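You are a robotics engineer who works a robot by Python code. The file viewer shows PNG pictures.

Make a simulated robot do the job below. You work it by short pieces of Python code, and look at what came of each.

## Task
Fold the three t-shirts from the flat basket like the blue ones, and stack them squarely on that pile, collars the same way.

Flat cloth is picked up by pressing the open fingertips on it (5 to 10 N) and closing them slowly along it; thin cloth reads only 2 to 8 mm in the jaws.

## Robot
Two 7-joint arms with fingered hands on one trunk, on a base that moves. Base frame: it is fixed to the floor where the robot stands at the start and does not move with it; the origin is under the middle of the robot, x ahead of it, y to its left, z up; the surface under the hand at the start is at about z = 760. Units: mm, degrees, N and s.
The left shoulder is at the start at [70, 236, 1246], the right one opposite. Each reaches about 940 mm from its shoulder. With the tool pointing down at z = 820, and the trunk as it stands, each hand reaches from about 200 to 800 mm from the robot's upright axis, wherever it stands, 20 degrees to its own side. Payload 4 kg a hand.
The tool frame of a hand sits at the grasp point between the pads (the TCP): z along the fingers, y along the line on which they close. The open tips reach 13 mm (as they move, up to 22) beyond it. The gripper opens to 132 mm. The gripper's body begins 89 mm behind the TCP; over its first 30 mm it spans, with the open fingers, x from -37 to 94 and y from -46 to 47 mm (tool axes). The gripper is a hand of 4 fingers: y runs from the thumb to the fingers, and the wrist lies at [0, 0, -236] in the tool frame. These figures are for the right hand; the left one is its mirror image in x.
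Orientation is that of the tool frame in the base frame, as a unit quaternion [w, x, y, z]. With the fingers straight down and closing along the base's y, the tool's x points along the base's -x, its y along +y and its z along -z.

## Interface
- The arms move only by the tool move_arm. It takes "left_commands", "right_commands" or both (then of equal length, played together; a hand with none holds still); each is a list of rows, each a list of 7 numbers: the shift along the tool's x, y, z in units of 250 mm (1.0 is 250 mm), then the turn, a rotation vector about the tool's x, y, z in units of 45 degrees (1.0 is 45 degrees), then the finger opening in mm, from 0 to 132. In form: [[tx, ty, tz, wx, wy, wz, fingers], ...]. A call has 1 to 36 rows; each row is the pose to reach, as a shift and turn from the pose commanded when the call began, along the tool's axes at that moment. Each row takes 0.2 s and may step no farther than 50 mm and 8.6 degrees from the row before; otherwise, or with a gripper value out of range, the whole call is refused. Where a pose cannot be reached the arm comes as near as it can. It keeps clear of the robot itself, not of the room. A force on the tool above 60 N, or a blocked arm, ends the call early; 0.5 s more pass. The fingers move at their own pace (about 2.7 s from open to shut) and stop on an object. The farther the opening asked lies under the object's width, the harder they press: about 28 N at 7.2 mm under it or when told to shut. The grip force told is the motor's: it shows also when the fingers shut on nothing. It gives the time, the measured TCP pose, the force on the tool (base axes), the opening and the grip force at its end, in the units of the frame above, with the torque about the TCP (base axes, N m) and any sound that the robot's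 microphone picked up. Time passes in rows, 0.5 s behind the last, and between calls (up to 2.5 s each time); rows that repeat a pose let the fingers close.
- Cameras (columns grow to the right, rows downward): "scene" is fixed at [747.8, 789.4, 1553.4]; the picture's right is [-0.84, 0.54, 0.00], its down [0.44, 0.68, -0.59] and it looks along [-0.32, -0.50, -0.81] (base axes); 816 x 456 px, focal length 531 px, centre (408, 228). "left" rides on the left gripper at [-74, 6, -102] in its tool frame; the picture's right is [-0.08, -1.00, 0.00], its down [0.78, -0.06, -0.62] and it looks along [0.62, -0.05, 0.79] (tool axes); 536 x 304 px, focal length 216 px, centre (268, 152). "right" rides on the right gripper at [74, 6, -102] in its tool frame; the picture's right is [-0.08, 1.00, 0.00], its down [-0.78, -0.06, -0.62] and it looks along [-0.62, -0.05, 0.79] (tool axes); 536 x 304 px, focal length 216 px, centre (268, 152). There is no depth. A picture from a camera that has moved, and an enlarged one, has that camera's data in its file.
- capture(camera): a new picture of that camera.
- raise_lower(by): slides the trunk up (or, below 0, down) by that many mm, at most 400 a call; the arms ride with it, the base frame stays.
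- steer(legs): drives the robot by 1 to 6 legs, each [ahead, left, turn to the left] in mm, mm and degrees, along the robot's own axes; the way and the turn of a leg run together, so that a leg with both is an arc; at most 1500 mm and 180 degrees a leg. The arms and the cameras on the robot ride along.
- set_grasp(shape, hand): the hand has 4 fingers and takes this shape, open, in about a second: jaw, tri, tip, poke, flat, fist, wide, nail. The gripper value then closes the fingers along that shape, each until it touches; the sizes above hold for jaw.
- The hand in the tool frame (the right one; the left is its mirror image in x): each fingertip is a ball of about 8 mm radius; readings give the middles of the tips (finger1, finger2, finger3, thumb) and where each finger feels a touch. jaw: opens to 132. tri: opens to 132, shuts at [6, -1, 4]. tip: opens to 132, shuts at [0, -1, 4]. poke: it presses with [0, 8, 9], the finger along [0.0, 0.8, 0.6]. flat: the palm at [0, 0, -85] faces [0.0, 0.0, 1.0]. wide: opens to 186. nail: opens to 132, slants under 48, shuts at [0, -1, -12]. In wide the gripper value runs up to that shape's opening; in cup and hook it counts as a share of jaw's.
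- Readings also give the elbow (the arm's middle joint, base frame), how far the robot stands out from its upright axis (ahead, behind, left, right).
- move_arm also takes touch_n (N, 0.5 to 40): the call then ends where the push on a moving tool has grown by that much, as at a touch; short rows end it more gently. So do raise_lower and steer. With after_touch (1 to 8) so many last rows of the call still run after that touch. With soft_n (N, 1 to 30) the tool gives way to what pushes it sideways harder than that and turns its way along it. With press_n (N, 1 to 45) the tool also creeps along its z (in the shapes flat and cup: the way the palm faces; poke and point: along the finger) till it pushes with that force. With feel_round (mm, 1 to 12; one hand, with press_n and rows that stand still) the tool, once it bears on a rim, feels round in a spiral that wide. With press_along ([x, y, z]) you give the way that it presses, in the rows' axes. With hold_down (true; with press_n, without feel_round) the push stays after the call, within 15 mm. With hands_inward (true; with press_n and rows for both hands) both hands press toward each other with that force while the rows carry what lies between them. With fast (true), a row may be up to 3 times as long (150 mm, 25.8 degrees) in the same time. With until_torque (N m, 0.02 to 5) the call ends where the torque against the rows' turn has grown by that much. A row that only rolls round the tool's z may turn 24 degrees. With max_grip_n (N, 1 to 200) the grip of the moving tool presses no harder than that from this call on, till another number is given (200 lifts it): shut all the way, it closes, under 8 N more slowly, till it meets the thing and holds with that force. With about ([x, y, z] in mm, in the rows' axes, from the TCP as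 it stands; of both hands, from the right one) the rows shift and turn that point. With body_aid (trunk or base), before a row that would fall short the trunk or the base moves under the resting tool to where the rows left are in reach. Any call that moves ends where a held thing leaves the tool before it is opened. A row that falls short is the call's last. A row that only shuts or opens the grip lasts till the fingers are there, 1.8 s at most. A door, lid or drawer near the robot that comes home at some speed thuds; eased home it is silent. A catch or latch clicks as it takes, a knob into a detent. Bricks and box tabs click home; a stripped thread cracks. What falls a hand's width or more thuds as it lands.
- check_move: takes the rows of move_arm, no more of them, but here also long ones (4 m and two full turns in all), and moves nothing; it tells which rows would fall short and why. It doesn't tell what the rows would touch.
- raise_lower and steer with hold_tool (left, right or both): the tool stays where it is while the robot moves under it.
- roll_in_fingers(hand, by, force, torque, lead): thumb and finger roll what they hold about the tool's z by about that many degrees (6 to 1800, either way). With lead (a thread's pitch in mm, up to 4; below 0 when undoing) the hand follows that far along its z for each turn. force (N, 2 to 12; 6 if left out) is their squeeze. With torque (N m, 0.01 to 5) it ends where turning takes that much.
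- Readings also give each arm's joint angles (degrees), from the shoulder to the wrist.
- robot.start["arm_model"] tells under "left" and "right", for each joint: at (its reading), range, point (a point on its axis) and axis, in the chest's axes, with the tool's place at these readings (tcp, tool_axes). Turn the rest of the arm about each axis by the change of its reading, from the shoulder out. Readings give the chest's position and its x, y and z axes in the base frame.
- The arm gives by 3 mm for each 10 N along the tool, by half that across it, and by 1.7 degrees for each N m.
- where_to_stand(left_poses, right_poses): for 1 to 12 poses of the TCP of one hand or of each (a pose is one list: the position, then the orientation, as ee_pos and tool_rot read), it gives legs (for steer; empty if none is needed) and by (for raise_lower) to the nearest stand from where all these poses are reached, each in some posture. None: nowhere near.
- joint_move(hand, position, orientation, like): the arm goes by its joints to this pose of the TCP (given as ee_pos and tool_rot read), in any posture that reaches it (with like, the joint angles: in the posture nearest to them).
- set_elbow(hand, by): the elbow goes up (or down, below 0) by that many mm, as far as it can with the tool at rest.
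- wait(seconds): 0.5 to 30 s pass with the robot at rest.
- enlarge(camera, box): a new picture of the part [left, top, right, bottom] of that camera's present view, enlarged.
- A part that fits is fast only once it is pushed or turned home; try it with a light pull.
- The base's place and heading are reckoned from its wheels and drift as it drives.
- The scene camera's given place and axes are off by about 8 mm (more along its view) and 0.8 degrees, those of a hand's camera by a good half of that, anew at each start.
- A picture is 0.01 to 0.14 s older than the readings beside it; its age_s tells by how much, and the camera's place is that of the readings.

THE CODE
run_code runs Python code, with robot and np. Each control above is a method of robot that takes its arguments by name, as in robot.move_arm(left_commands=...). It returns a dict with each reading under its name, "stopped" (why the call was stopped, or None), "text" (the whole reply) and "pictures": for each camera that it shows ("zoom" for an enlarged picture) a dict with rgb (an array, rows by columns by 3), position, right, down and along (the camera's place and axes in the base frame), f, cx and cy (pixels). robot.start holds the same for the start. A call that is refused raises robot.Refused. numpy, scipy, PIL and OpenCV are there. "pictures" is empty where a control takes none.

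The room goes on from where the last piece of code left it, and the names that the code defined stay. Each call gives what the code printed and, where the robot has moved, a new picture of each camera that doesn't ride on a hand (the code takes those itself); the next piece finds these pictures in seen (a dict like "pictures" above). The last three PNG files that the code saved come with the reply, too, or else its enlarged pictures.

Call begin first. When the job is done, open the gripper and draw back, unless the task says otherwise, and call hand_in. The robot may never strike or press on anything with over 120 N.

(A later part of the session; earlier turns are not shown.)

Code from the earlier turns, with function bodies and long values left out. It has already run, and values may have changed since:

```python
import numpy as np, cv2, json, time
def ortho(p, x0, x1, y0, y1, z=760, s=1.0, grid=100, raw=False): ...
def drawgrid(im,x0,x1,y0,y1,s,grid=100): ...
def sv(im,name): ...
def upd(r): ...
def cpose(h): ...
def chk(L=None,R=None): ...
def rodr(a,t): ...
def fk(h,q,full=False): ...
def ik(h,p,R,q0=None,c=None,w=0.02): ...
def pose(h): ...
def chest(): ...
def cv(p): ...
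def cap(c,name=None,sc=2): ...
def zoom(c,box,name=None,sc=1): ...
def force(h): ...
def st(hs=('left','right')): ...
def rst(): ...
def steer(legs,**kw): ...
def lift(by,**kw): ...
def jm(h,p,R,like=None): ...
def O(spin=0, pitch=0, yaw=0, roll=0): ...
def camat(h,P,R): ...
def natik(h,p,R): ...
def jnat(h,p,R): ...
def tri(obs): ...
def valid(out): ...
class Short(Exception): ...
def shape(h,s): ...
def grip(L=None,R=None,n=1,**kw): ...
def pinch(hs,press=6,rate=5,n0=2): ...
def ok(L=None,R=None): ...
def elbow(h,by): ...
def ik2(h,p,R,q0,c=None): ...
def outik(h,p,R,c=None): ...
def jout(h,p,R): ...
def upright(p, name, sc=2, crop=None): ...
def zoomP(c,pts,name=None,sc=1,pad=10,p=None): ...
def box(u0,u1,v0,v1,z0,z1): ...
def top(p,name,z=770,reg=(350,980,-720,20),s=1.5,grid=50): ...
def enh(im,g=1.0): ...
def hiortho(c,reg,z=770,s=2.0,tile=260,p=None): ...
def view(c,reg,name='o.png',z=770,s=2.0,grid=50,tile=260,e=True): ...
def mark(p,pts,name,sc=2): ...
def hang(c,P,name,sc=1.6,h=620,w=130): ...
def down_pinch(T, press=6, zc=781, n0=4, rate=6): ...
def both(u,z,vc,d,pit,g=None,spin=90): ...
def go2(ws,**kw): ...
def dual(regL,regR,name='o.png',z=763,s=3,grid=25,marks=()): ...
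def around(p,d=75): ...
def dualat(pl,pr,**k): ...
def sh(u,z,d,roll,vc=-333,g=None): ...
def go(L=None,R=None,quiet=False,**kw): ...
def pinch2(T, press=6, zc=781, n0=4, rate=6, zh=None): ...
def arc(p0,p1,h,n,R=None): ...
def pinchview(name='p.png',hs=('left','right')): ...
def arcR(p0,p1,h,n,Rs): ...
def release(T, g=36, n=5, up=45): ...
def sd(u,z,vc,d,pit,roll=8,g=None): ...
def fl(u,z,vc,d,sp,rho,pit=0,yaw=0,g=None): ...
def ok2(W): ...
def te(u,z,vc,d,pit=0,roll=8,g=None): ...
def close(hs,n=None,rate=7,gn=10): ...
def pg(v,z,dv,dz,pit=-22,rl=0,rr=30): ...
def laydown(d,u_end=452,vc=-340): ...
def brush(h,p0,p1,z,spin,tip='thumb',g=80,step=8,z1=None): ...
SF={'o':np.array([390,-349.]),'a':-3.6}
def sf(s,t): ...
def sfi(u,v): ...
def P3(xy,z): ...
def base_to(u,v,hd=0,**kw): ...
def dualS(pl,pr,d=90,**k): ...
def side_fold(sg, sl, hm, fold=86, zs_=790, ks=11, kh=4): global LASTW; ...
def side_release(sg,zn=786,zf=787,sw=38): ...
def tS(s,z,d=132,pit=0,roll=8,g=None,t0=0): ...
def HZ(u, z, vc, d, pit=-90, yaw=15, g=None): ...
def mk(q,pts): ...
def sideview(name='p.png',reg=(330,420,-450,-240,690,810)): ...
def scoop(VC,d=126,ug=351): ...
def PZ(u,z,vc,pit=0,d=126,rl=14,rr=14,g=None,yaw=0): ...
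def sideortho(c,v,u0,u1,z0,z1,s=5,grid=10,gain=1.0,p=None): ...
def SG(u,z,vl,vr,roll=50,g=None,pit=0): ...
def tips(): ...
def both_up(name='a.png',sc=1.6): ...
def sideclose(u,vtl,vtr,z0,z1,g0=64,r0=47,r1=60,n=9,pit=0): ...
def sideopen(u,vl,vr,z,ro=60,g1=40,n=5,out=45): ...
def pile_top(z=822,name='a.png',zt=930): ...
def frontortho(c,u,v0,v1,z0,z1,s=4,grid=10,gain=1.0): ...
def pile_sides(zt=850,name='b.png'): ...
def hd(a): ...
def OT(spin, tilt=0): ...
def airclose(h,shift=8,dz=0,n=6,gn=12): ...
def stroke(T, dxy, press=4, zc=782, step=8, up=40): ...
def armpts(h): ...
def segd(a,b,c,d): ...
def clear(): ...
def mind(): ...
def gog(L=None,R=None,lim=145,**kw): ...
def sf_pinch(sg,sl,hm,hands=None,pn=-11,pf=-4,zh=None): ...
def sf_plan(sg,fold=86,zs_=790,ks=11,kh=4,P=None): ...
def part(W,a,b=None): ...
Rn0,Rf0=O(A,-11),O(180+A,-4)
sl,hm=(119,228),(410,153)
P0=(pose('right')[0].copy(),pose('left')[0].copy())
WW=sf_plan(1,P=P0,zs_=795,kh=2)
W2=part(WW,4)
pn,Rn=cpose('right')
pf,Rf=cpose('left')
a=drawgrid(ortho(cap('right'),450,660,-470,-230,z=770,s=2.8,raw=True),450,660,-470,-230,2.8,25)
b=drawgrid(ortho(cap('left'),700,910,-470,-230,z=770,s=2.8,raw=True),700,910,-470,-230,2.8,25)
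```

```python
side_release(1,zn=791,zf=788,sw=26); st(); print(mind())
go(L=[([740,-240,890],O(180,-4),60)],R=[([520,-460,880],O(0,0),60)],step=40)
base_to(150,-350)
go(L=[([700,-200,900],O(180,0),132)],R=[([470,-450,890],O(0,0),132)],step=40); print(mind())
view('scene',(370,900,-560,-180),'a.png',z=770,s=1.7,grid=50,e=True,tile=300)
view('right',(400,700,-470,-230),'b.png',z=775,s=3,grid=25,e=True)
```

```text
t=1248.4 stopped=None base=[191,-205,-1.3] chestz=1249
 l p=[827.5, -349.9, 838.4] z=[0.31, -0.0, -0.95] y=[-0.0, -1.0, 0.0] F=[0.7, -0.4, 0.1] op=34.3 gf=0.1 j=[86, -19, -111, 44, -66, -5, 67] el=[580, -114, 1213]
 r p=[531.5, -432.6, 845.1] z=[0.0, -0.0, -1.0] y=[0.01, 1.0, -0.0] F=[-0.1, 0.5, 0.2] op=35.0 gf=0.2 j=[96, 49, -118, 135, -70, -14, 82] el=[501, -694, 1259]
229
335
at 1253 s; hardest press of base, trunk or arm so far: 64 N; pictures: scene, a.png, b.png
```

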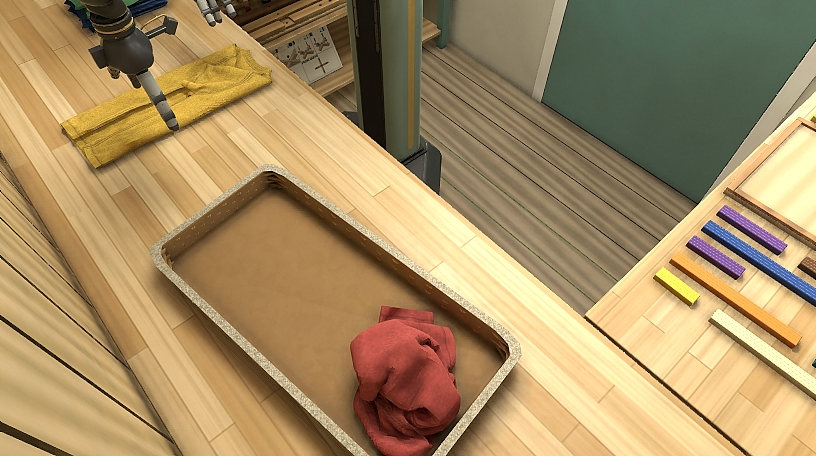

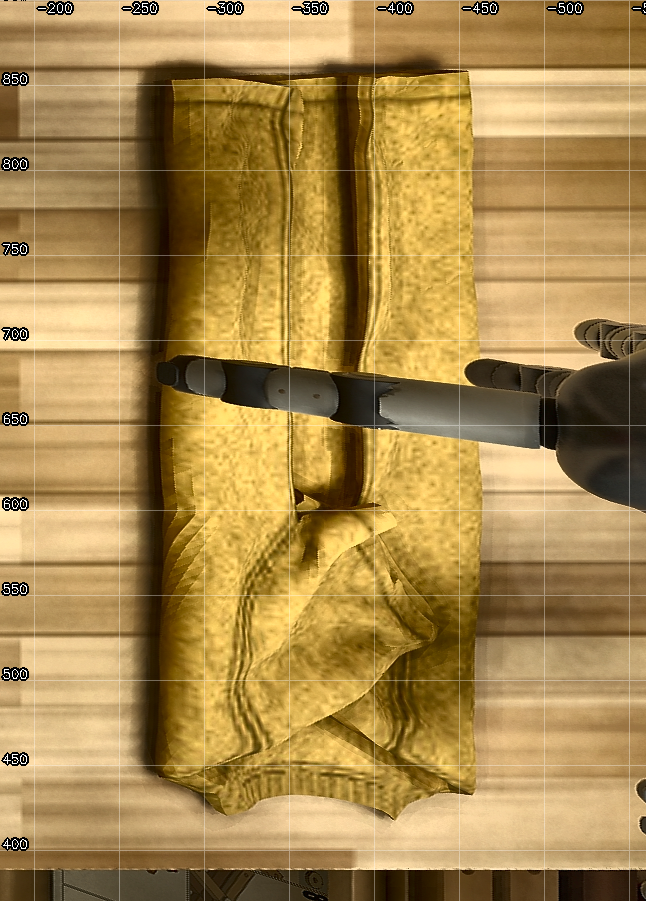

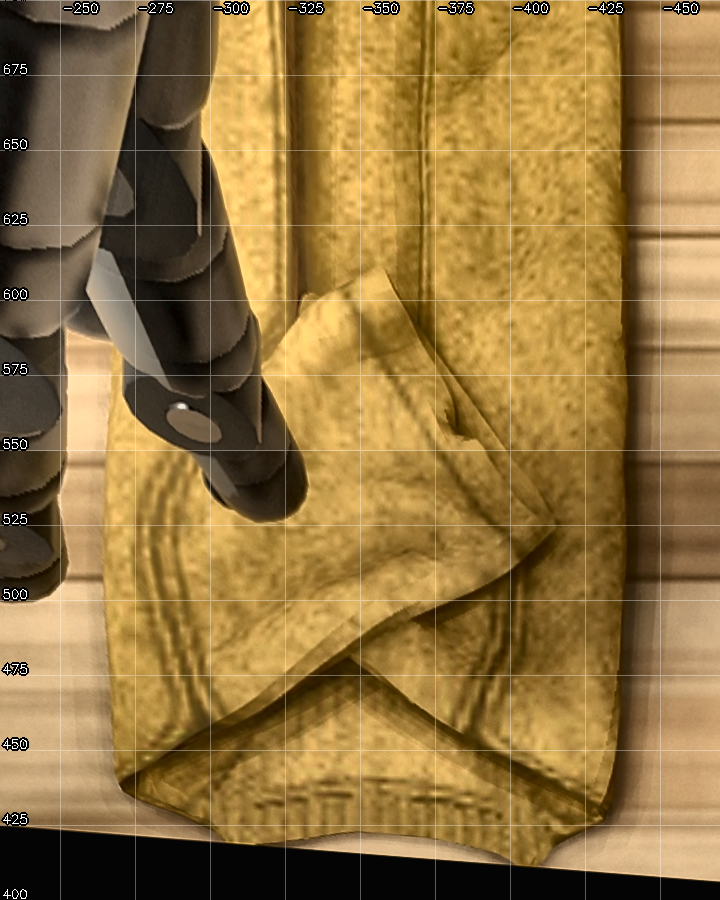

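```python
SF.update(o=np.array([413.,-351.]),a=0.0); A=0
go(L=[([640,-230,900],O(90,0,0,roll=-8),60)],R=[([640,-470,900],O(90,0,0,roll=8),60)],step=45)
base_to(212,-352); st()
W=[tS(380,870,150,5,10,36),tS(424,845,126,10,10,36)]
print(ok2(W+[tS(424,778,126,10,10,36)]))
go2(W,step=35); st(); print(mind())
dual((770,890,-360,-230),(770,890,-470,-340),z=768,s=4,grid=25,name='b.png',marks=(sf(424,63),sf(424,-63)))
```

```text
t=1258.5 stopped=None base=[216,-351,-1.2] chestz=1246
 l p=[700.1, -232.7, 898.4] z=[-0.0, -0.14, -0.99] y=[-1.0, -0.0, 0.0] F=[0.4, -0.2, -0.3] op=59.8 gf=0.0 j=[110, 33, -124, 112, -54, 9, -11] el=[584, 40, 1336]
 r p=[698.7, -468.5, 899.2] z=[-0.01, 0.14, -0.99] y=[-1.0, -0.0, 0.0] F=[-0.8, 0.2, -0.2] op=60.4 gf=0.1 j=[107, 30, -120, 110, -58, 9, -13] el=[581, -745, 1322]
ok
t=1260.8 stopped=None base=[216,-351,-1.2] chestz=1246
 l p=[839.3, -289.2, 844.0] z=[-0.17, -0.17, -0.97] y=[-0.99, -0.0, 0.17] F=[0.3, 0.6, 1.2] op=35.9 gf=0.1 j=[96, 6, -130, 57, -55, 39, -30] el=[637, -109, 1265]
 r p=[837.6, -414.5, 846.3] z=[-0.17, 0.17, -0.97] y=[-0.99, -0.0, 0.17] F=[0.2, -0.5, -0.6] op=36.1 gf=0.1 j=[94, 2, -128, 51, -59, 40, -35] el=[621, -581, 1255]
202
at 1261 s; hardest press of base, trunk or arm so far: 64 N; pictures: scene, b.png
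```

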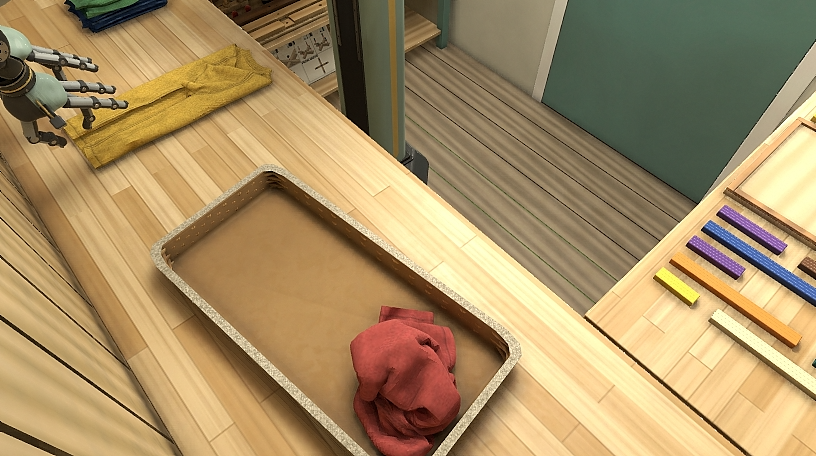

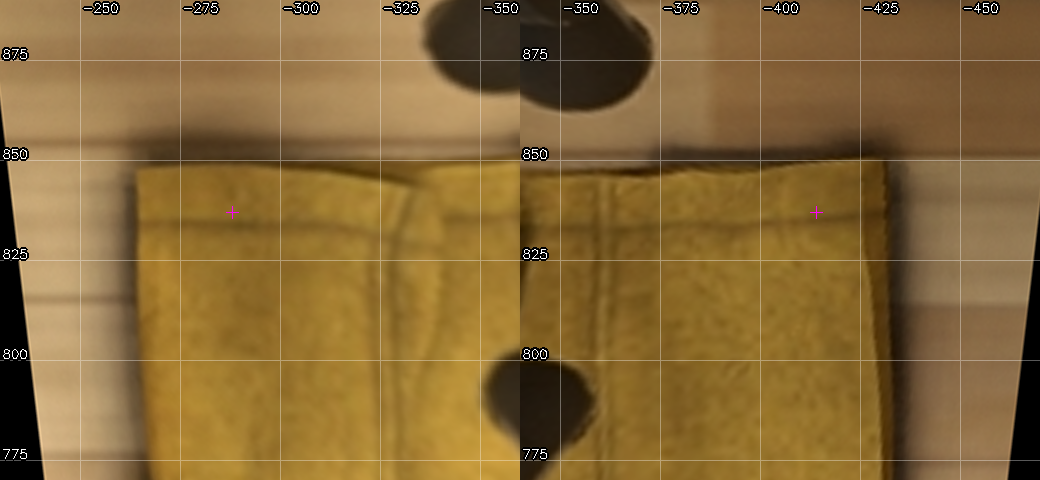

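```python
SF.update(o=np.array([413.,-351.]),a=0.4); A=0.4
ax=sf(1,0)-sf(0,0)
pinch2({'left':(sf(429,62),O(90,10,A,roll=-10),38,-15*ax),'right':(sf(429,-62),O(90,10,A,roll=10),38,-15*ax)},zh=812,zc=782,press=7,n0=5)
sL=sfi(*pose('left')[0][:2]); sR=sfi(*pose('right')[0][:2]); print(sL,sR)
go2([tS(410,805,124,8,10),tS(398,842,124,4,10)],step=14); st()
pinchview('a.png'); zoom('scene',[10,20,290,190],'b.png',1.3)
```

```text
left pinched at [ 828.6 -288.5  775.7] op 10.1 F [3.1 0.6 7. ]
right pinched at [ 826.4 -409.4  775.8] op 11.2 F [ 2.6 -0.3  6.4]
[416.   59.6] [413.  -61.3]
t=1269.3 stopped=None base=[216,-351,-1.2] chestz=1242
 l p=[807.3, -285.1, 837.9] z=[-0.08, -0.17, -0.98] y=[-1.0, 0.0, 0.08] F=[0.6, 0.2, 0.6] op=5.7 gf=6.0 j=[97, 16, -122, 75, -55, 23, -26] el=[628, -57, 1269]
 r p=[809.7, -409.3, 838.2] z=[-0.08, 0.17, -0.98] y=[-1.0, -0.01, 0.08] F=[0.5, -0.3, 0.3] op=3.9 gf=5.6 j=[96, 11, -120, 70, -57, 23, -28] el=[620, -632, 1259]
at 1269 s; hardest press of base, trunk or arm so far: 64 N; pictures: scene, a.png, b.png
```

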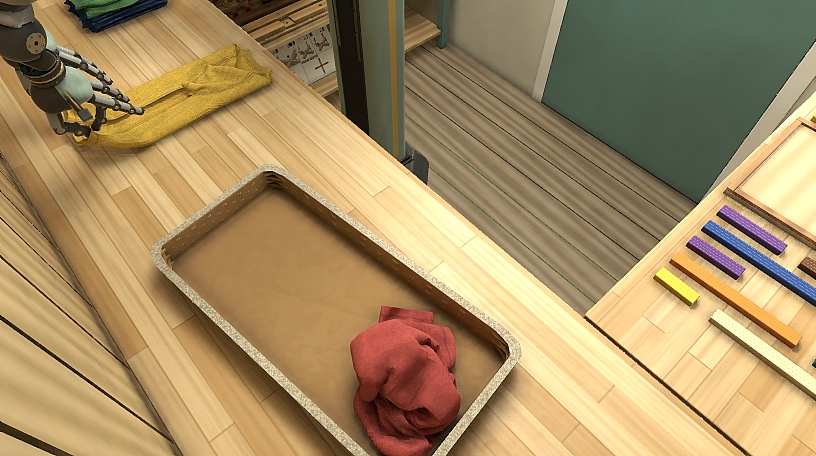

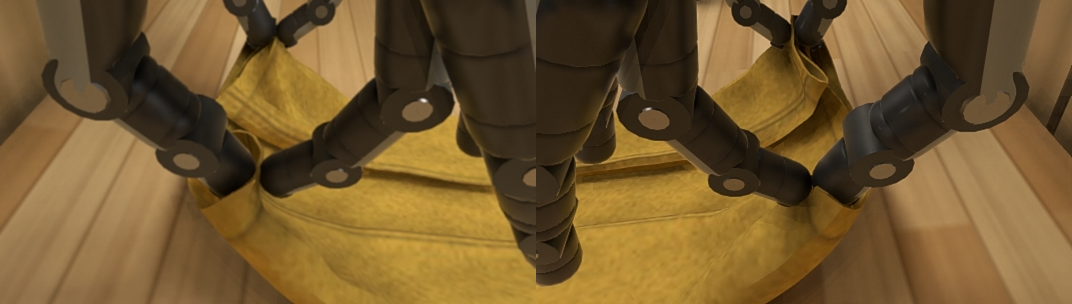

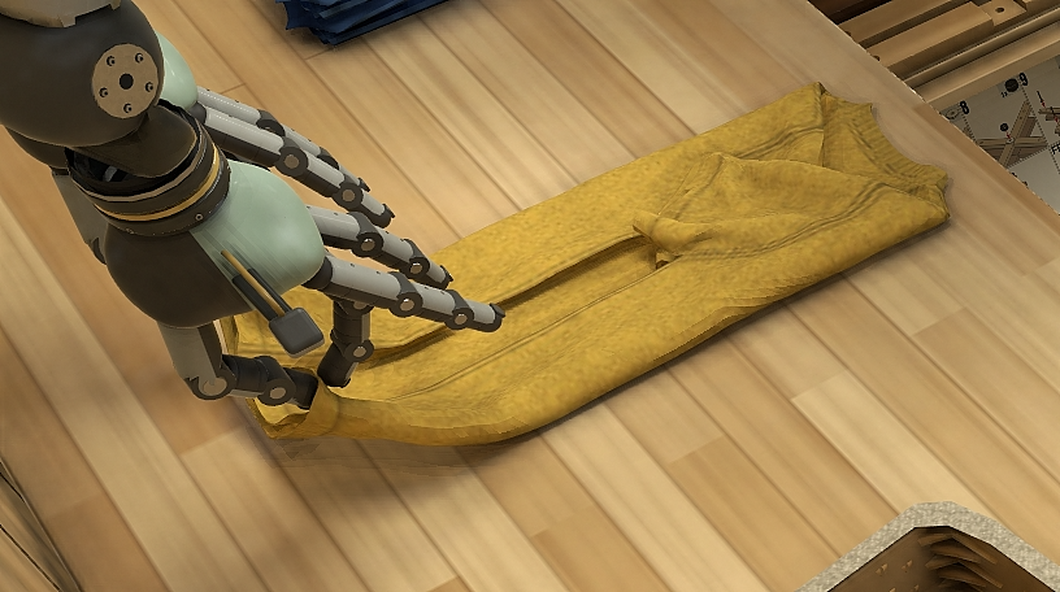

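```python
zoom('scene',[45,95,135,160],'b.png',1.3)
ims=[cap(c)['rgb'] for c in('left','right')]
sv(cv2.resize(cv2.rotate(np.vstack(ims),cv2.ROTATE_180),None,fx=1.8,fy=1.8,interpolation=cv2.INTER_CUBIC),'a.png'); tips()
```

```text
left [[-24.0, 89.0, -1.0], [-0.0, 8.0, 3.0], [23.0, 80.0, 2.0], [0.0, -11.0, 3.0]]
right [[22.0, 80.0, 3.0], [0.0, 7.0, 4.0], [-22.0, 80.0, 3.0], [0.0, -10.0, 4.0]]
at 1269 s; hardest press of base, trunk or arm so far: 64 N; pictures: b.png, a.png
```

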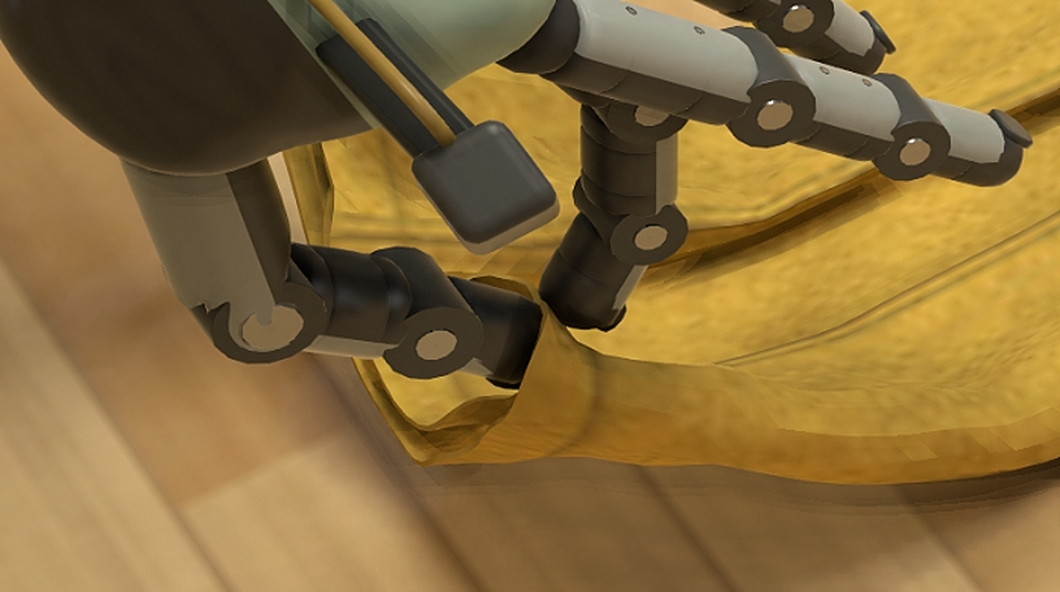

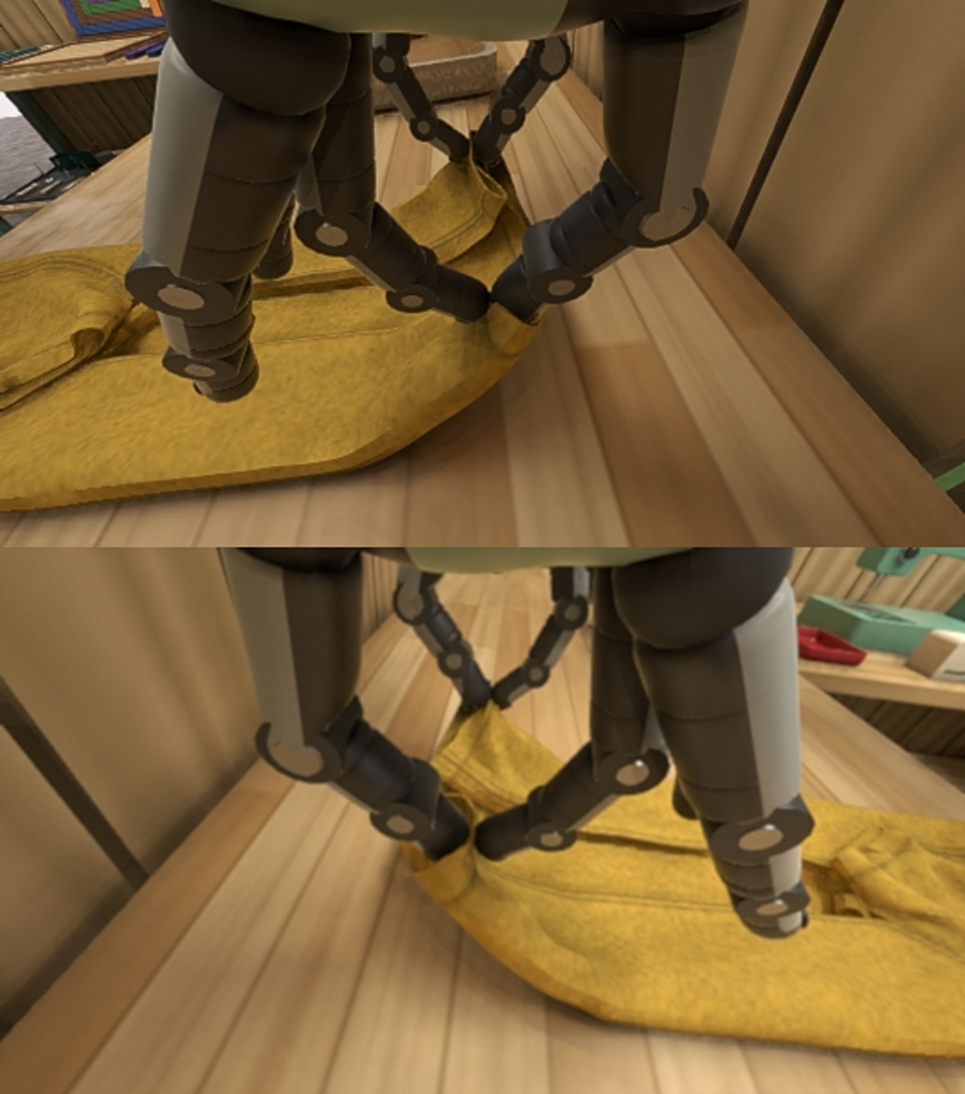

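```python
go2([tS(345,895,126,0,8),tS(278,915,126,0,8)],step=20); st()
steer([[-125,0,0]]); st(); print(sfi(*pose('left')[0][:2]),sfi(*pose('right')[0][:2]))
go2([tS(95,880,126,0,8),tS(55,835,126,0,8)],step=16); st()
zoom('scene',[100,0,330,150],'b.png',1.4)
ims=[cap(c)['rgb'] for c in('left','right')]
sv(cv2.resize(cv2.rotate(np.vstack(ims),cv2.ROTATE_180),None,fx=1.6,fy=1.6,interpolation=cv2.INTER_CUBIC),'a.png')
```

```text
t=1271.6 stopped=None base=[216,-351,-1.2] chestz=1240
 l p=[688.9, -284.1, 912.0] z=[-0.01, -0.15, -0.99] y=[-1.0, -0.0, 0.01] F=[-0.0, -0.8, -0.1] op=5.7 gf=5.6 j=[107, 28, -115, 112, -60, 9, -5] el=[598, 14, 1321]
 r p=[691.1, -414.1, 913.0] z=[-0.01, 0.14, -0.99] y=[-1.0, -0.0, 0.0] F=[0.5, 0.0, -0.1] op=3.6 gf=5.5 j=[105, 24, -113, 108, -62, 9, -7] el=[593, -707, 1312]
t=1273.6 stopped=None base=[86,-349,-1.0] chestz=1240
 l p=[564.4, -281.2, 912.7] z=[-0.01, -0.15, -0.99] y=[-1.0, -0.0, 0.01] F=[-0.1, -0.5, 0.8] op=5.7 gf=5.6 j=[107, 28, -115, 112, -60, 9, -5] el=[473, 18, 1321]
 r p=[565.4, -410.2, 911.6] z=[-0.01, 0.14, -0.99] y=[-1.0, -0.01, 0.0] F=[-0.7, 0.2, 0.6] op=3.6 gf=5.2 j=[105, 24, -113, 108, -62, 9, -7] el=[470, -706, 1316]
[151.8  68.7] [151.9 -60.3]
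t=1276.0 stopped=None base=[86,-349,-1.0] chestz=1240
 l p=[467.7, -288.3, 834.8] z=[0.0, -0.14, -0.99] y=[-1.0, -0.0, -0.0] F=[0.2, -0.2, 0.3] op=5.7 gf=5.8 j=[98, 26, -119, 124, -57, -9, 5] el=[484, 10, 1269]
 r p=[468.6, -412.9, 835.1] z=[-0.01, 0.14, -0.99] y=[-1.0, -0.01, 0.0] F=[0.5, -0.3, -0.3] op=3.6 gf=5.2 j=[97, 25, -117, 122, -58, -8, 2] el=[475, -712, 1265]
at 1276 s; hardest press of base, trunk or arm so far: 64 N; pictures: scene, b.png, a.png
```

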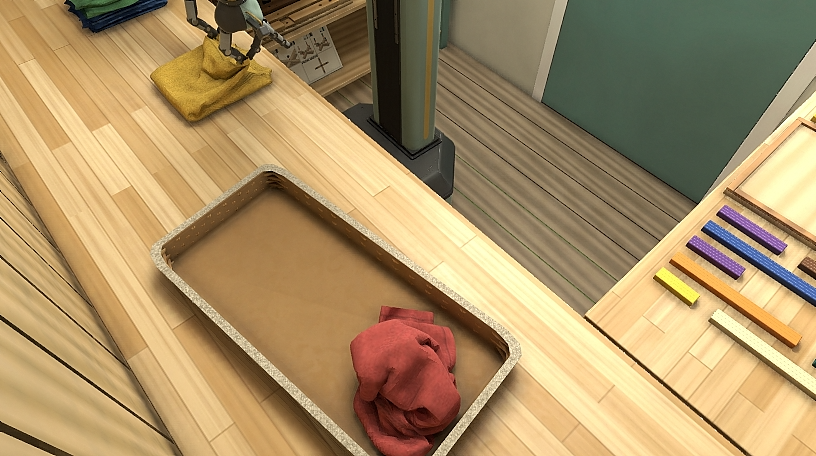

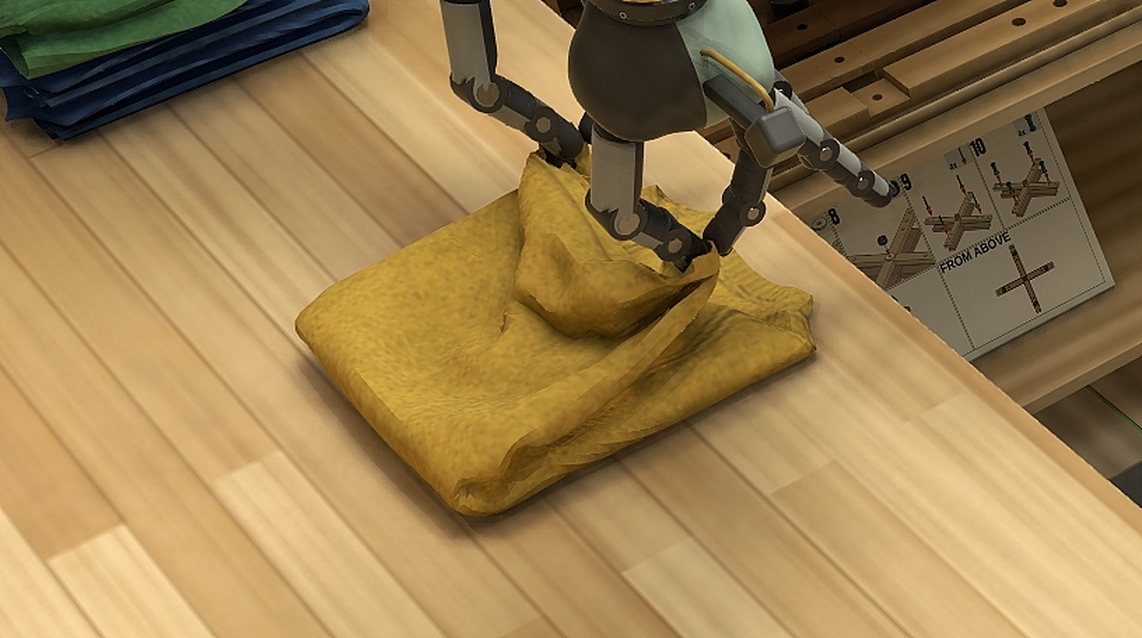

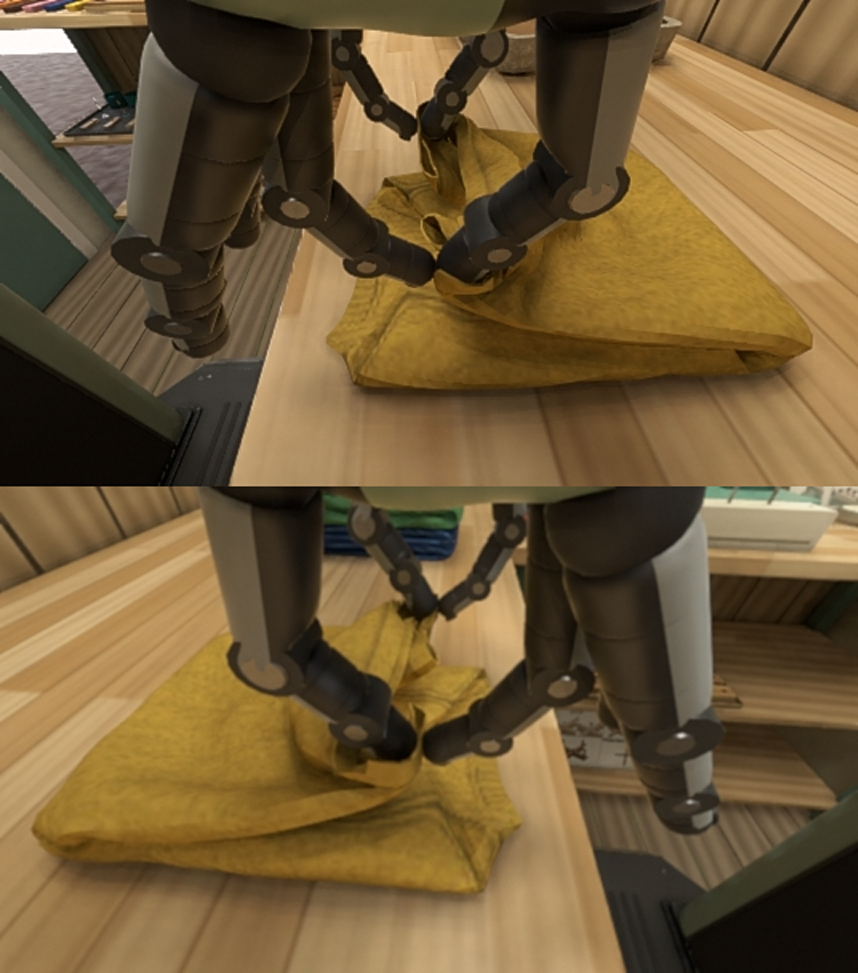

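```python
go2([tS(100,890,126,0,8),tS(160,945,126,0,8),tS(200,975,126,0,8)],step=18)
r=go2([tS(200,975,165,0,8)],step=5,touch_n=1.8); print(r['stopped']); st()
zoom('scene',[80,0,310,150],'b.png',1.4)
ims=[cap(c)['rgb'] for c in('left','right')]
sv(cv2.resize(cv2.rotate(np.vstack(ims),cv2.ROTATE_180),None,fx=1.6,fy=1.6,interpolation=cv2.INTER_CUBIC),'a.png')
```

```text
None
t=1281.2 stopped=None base=[86,-349,-1.0] chestz=1239
 l p=[611.9, -265.6, 974.4] z=[-0.0, -0.14, -0.99] y=[-1.0, -0.0, 0.0] F=[0.6, -1.0, -1.2] op=5.7 gf=5.5 j=[113, 28, -114, 104, -65, 18, -12] el=[461, 17, 1353]
 r p=[613.7, -431.2, 974.8] z=[0.0, 0.14, -0.99] y=[-1.0, -0.01, -0.0] F=[0.9, 0.6, 1.2] op=3.6 gf=4.9 j=[111, 25, -111, 101, -67, 18, -15] el=[457, -709, 1348]
at 1282 s; hardest press of base, trunk or arm so far: 64 N; pictures: scene, b.png, a.png
```

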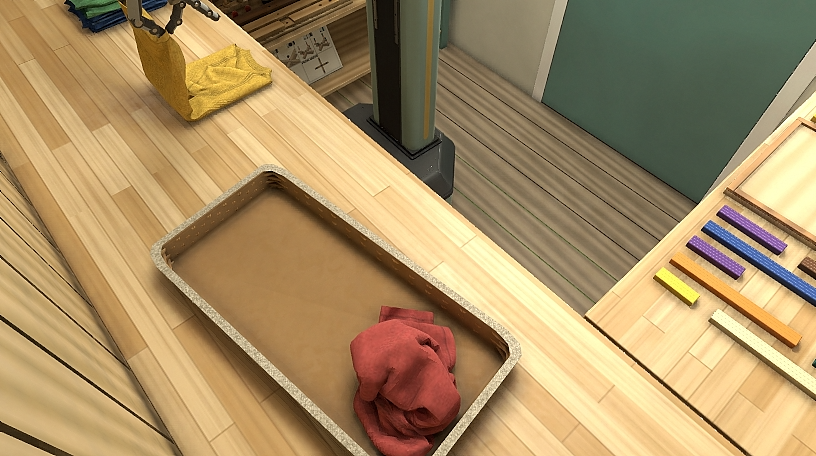

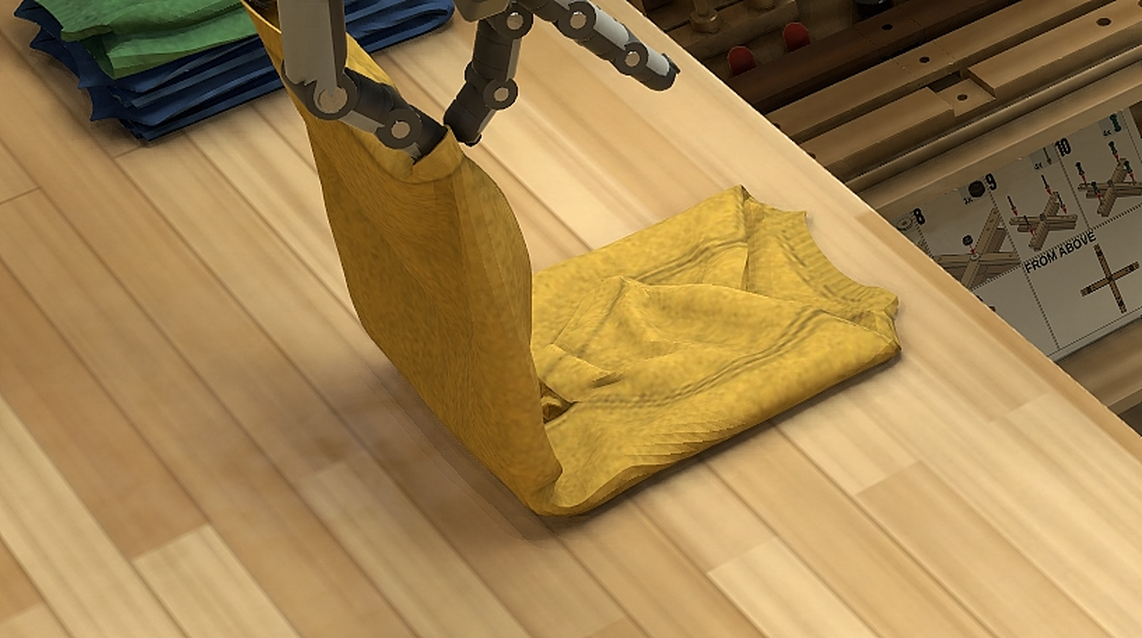

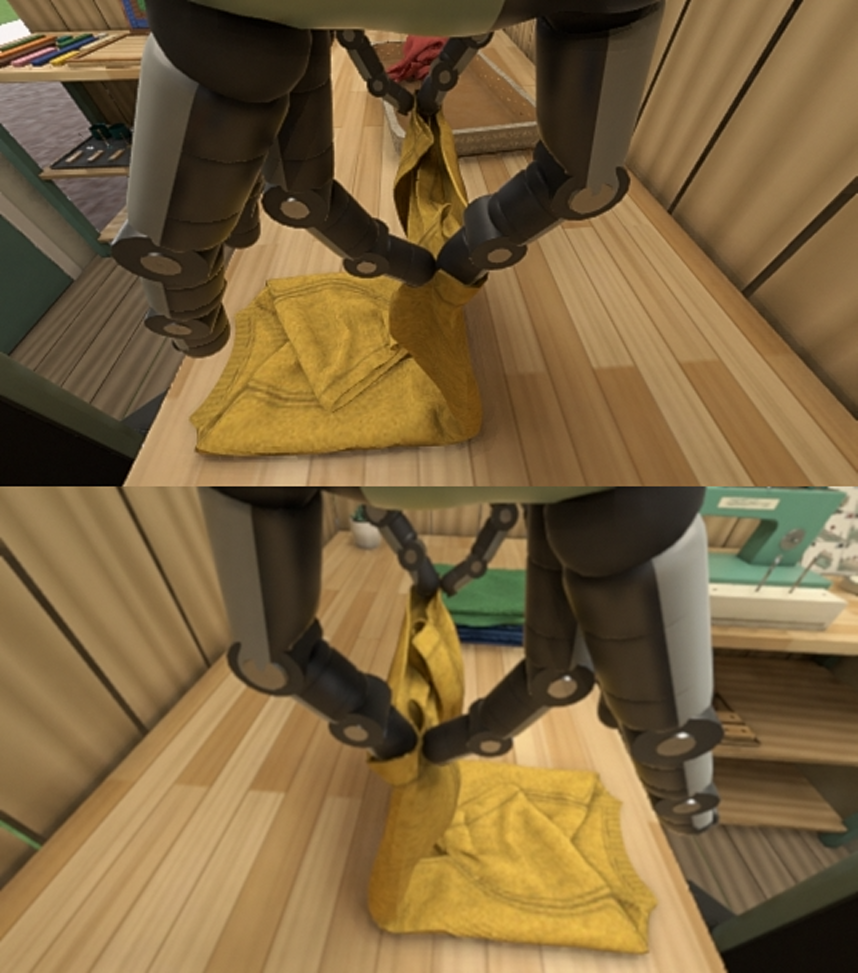

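```python
go2([tS(160,942,162,0,8),tS(100,885,162,0,8),tS(55,832,162,0,8),tS(36,806,158,0,8)],step=16); st()
zoom('scene',[100,0,330,150],'b.png',1.4)
ims=[cap(c)['rgb'] for c in('left','right')]
sv(cv2.resize(cv2.rotate(np.vstack(ims),cv2.ROTATE_180),None,fx=1.6,fy=1.6,interpolation=cv2.INTER_CUBIC),'a.png')
```

```text
t=1289.0 stopped=None base=[86,-349,-1.0] chestz=1234
 l p=[446.1, -271.6, 805.6] z=[-0.0, -0.14, -0.99] y=[-1.0, -0.0, 0.0] F=[-0.1, -0.6, -0.6] op=5.7 gf=5.3 j=[96, 28, -122, 127, -55, -14, 4] el=[481, 21, 1248]
 r p=[448.6, -430.0, 808.0] z=[0.0, 0.14, -0.99] y=[-1.0, -0.01, -0.01] F=[0.4, -0.1, -0.2] op=3.6 gf=5.7 j=[95, 27, -120, 125, -56, -13, 1] el=[468, -725, 1242]
at 1289 s; hardest press of base, trunk or arm so far: 64 N; pictures: scene, b.png, a.png
```

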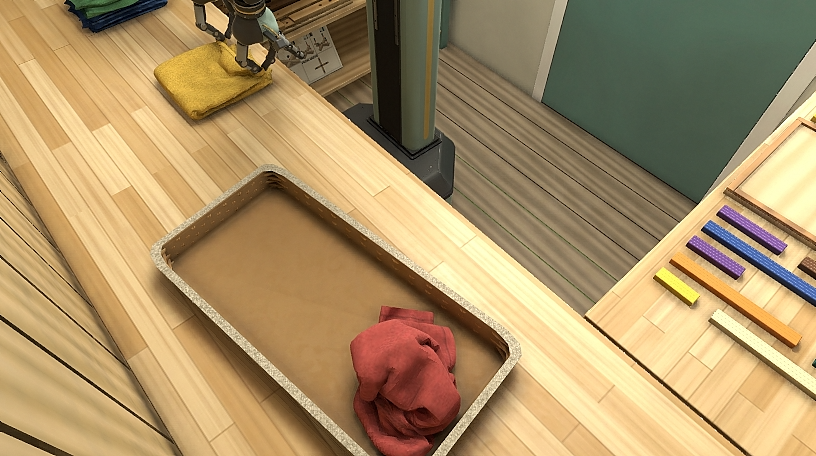

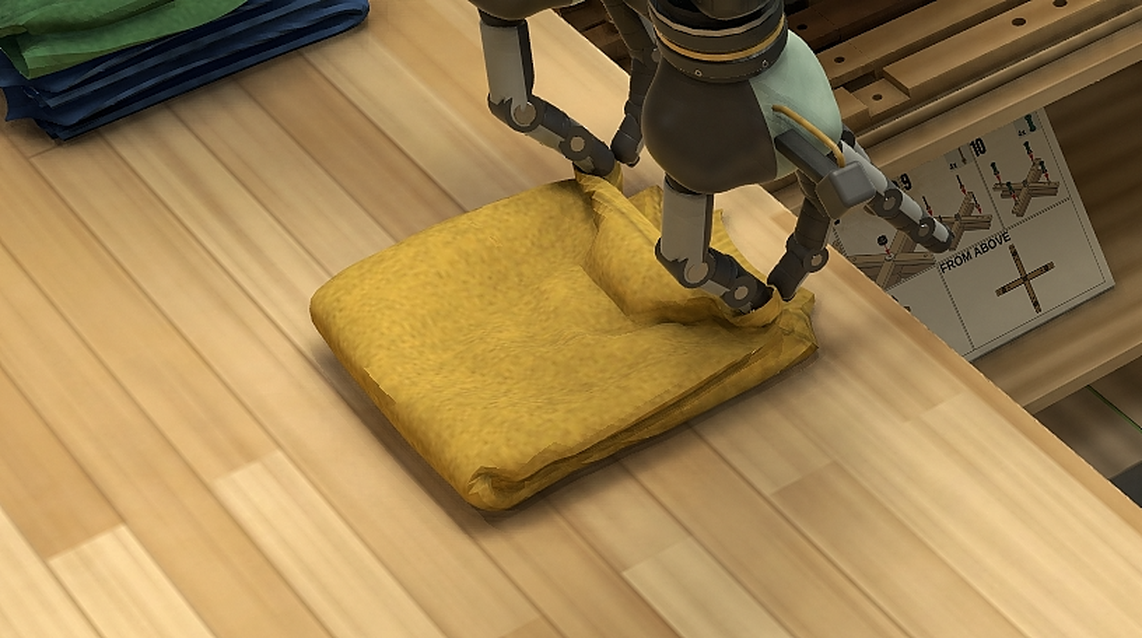

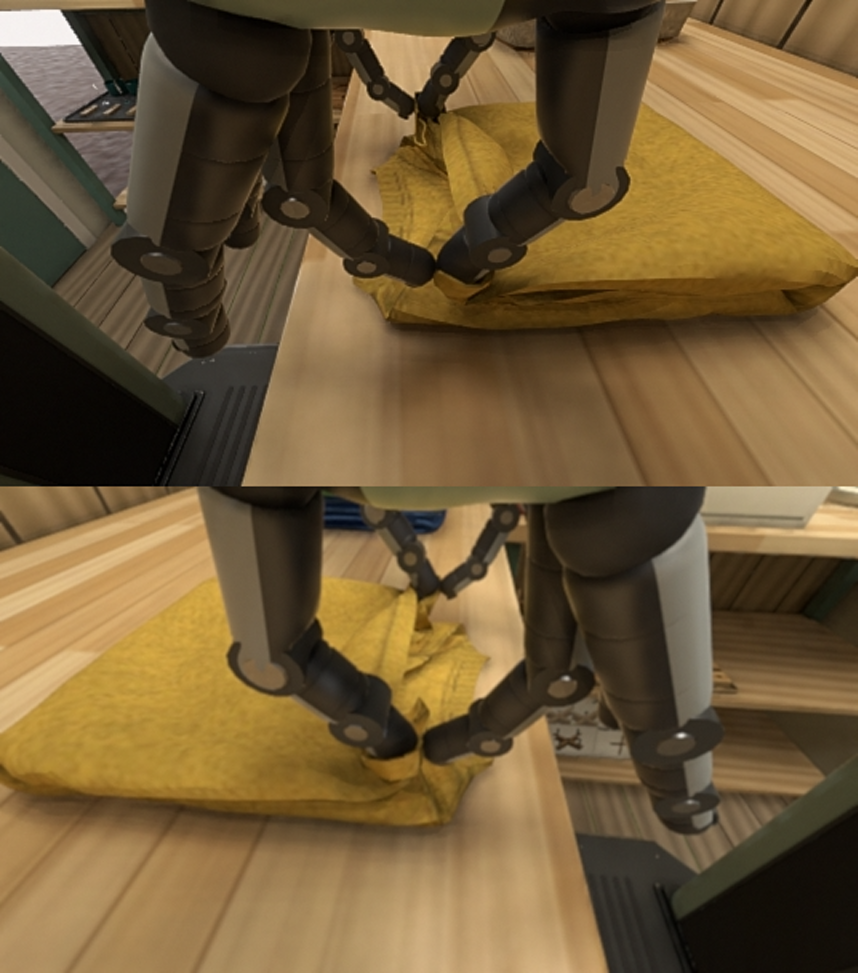

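```python
go2([tS(32,800,150,0,8)],step=6)
W=[tS(28,800,148,0,8,6),tS(23,800,146,0,8,12),tS(17,800,146,0,8,18),tS(10,800,146,0,8,24),tS(2,800,146,0,8,26),tS(-8,801,146,0,8,26),tS(-18,803,146,0,8,26),tS(-26,815,146,0,8,28),tS(-28,845,150,0,8,34)]
print(ok2(W)); go2(W,check=False); st()
zoom('scene',[100,0,330,150],'b.png',1.4)
ims=[cap(c)['rgb'] for c in('left','right')]
sv(cv2.resize(cv2.rotate(np.vstack(ims),cv2.ROTATE_180),None,fx=1.6,fy=1.6,interpolation=cv2.INTER_CUBIC),'a.png')
```

```text
ok
t=1292.1 stopped=None base=[86,-349,-1.0] chestz=1234
 l p=[383.8, -274.6, 843.4] z=[-0.0, -0.14, -0.99] y=[-1.0, -0.0, 0.0] F=[0.0, -0.5, 0.9] op=33.2 gf=0.0 j=[99, 26, -119, 140, -60, -16, 19] el=[487, 5, 1268]
 r p=[386.7, -425.0, 845.0] z=[0.0, 0.14, -0.99] y=[-1.0, -0.01, -0.0] F=[0.7, -0.1, -0.3] op=33.4 gf=0.0 j=[98, 25, -117, 138, -61, -15, 16] el=[471, -711, 1267]
at 1292 s; hardest press of base, trunk or arm so far: 64 N; pictures: scene, b.png, a.png
```

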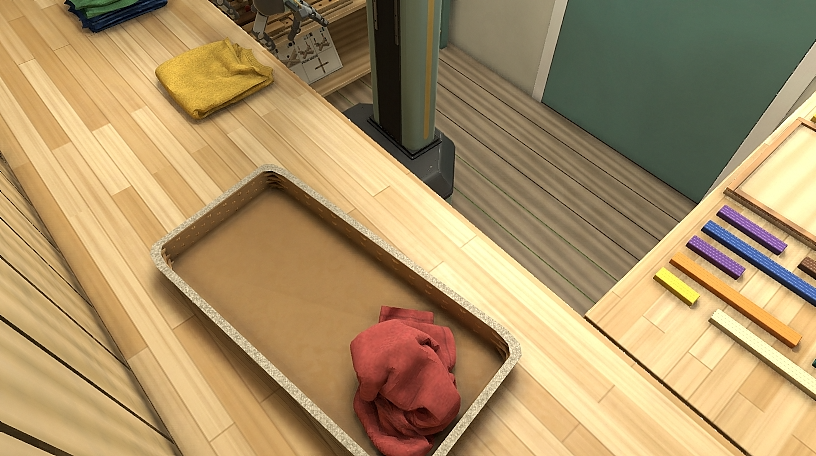

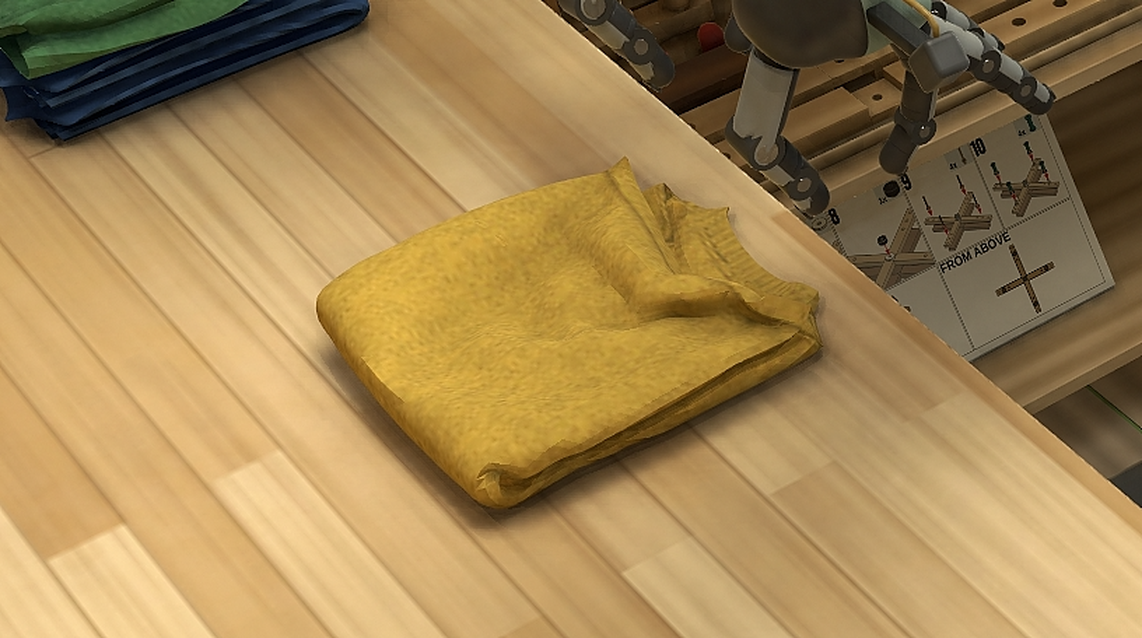

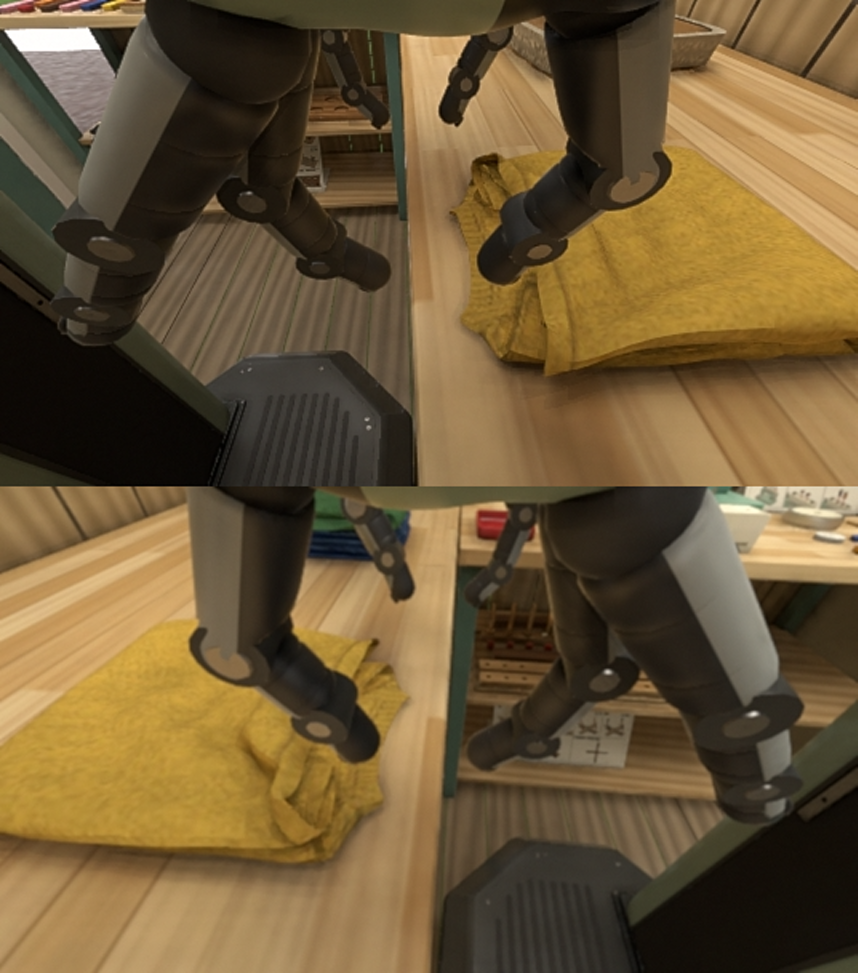

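```python
go2([tS(0,890,260,0,8,60)],step=40)
base_to(-40,-350)
go(L=[([430,-120,900],O(130,0),132)],R=[([400,-400,900],O(30,0),132)],step=45)
go(R=[([455,-352,890],O(0,0),132)],step=45); print(mind())
view('right',(390,670,-470,-230),'b.png',z=783,s=3.3,grid=25,e=True)
go(R=[([385,-352,850],O(0,-35),132)],step=40)
upright(zoomP('right',box(410,500,-450,-250,760,810)),'a.png',2)
```

```text
232
at 1300 s; hardest press of base, trunk or arm so far: 64 N; pictures: scene, b.png, a.png
```

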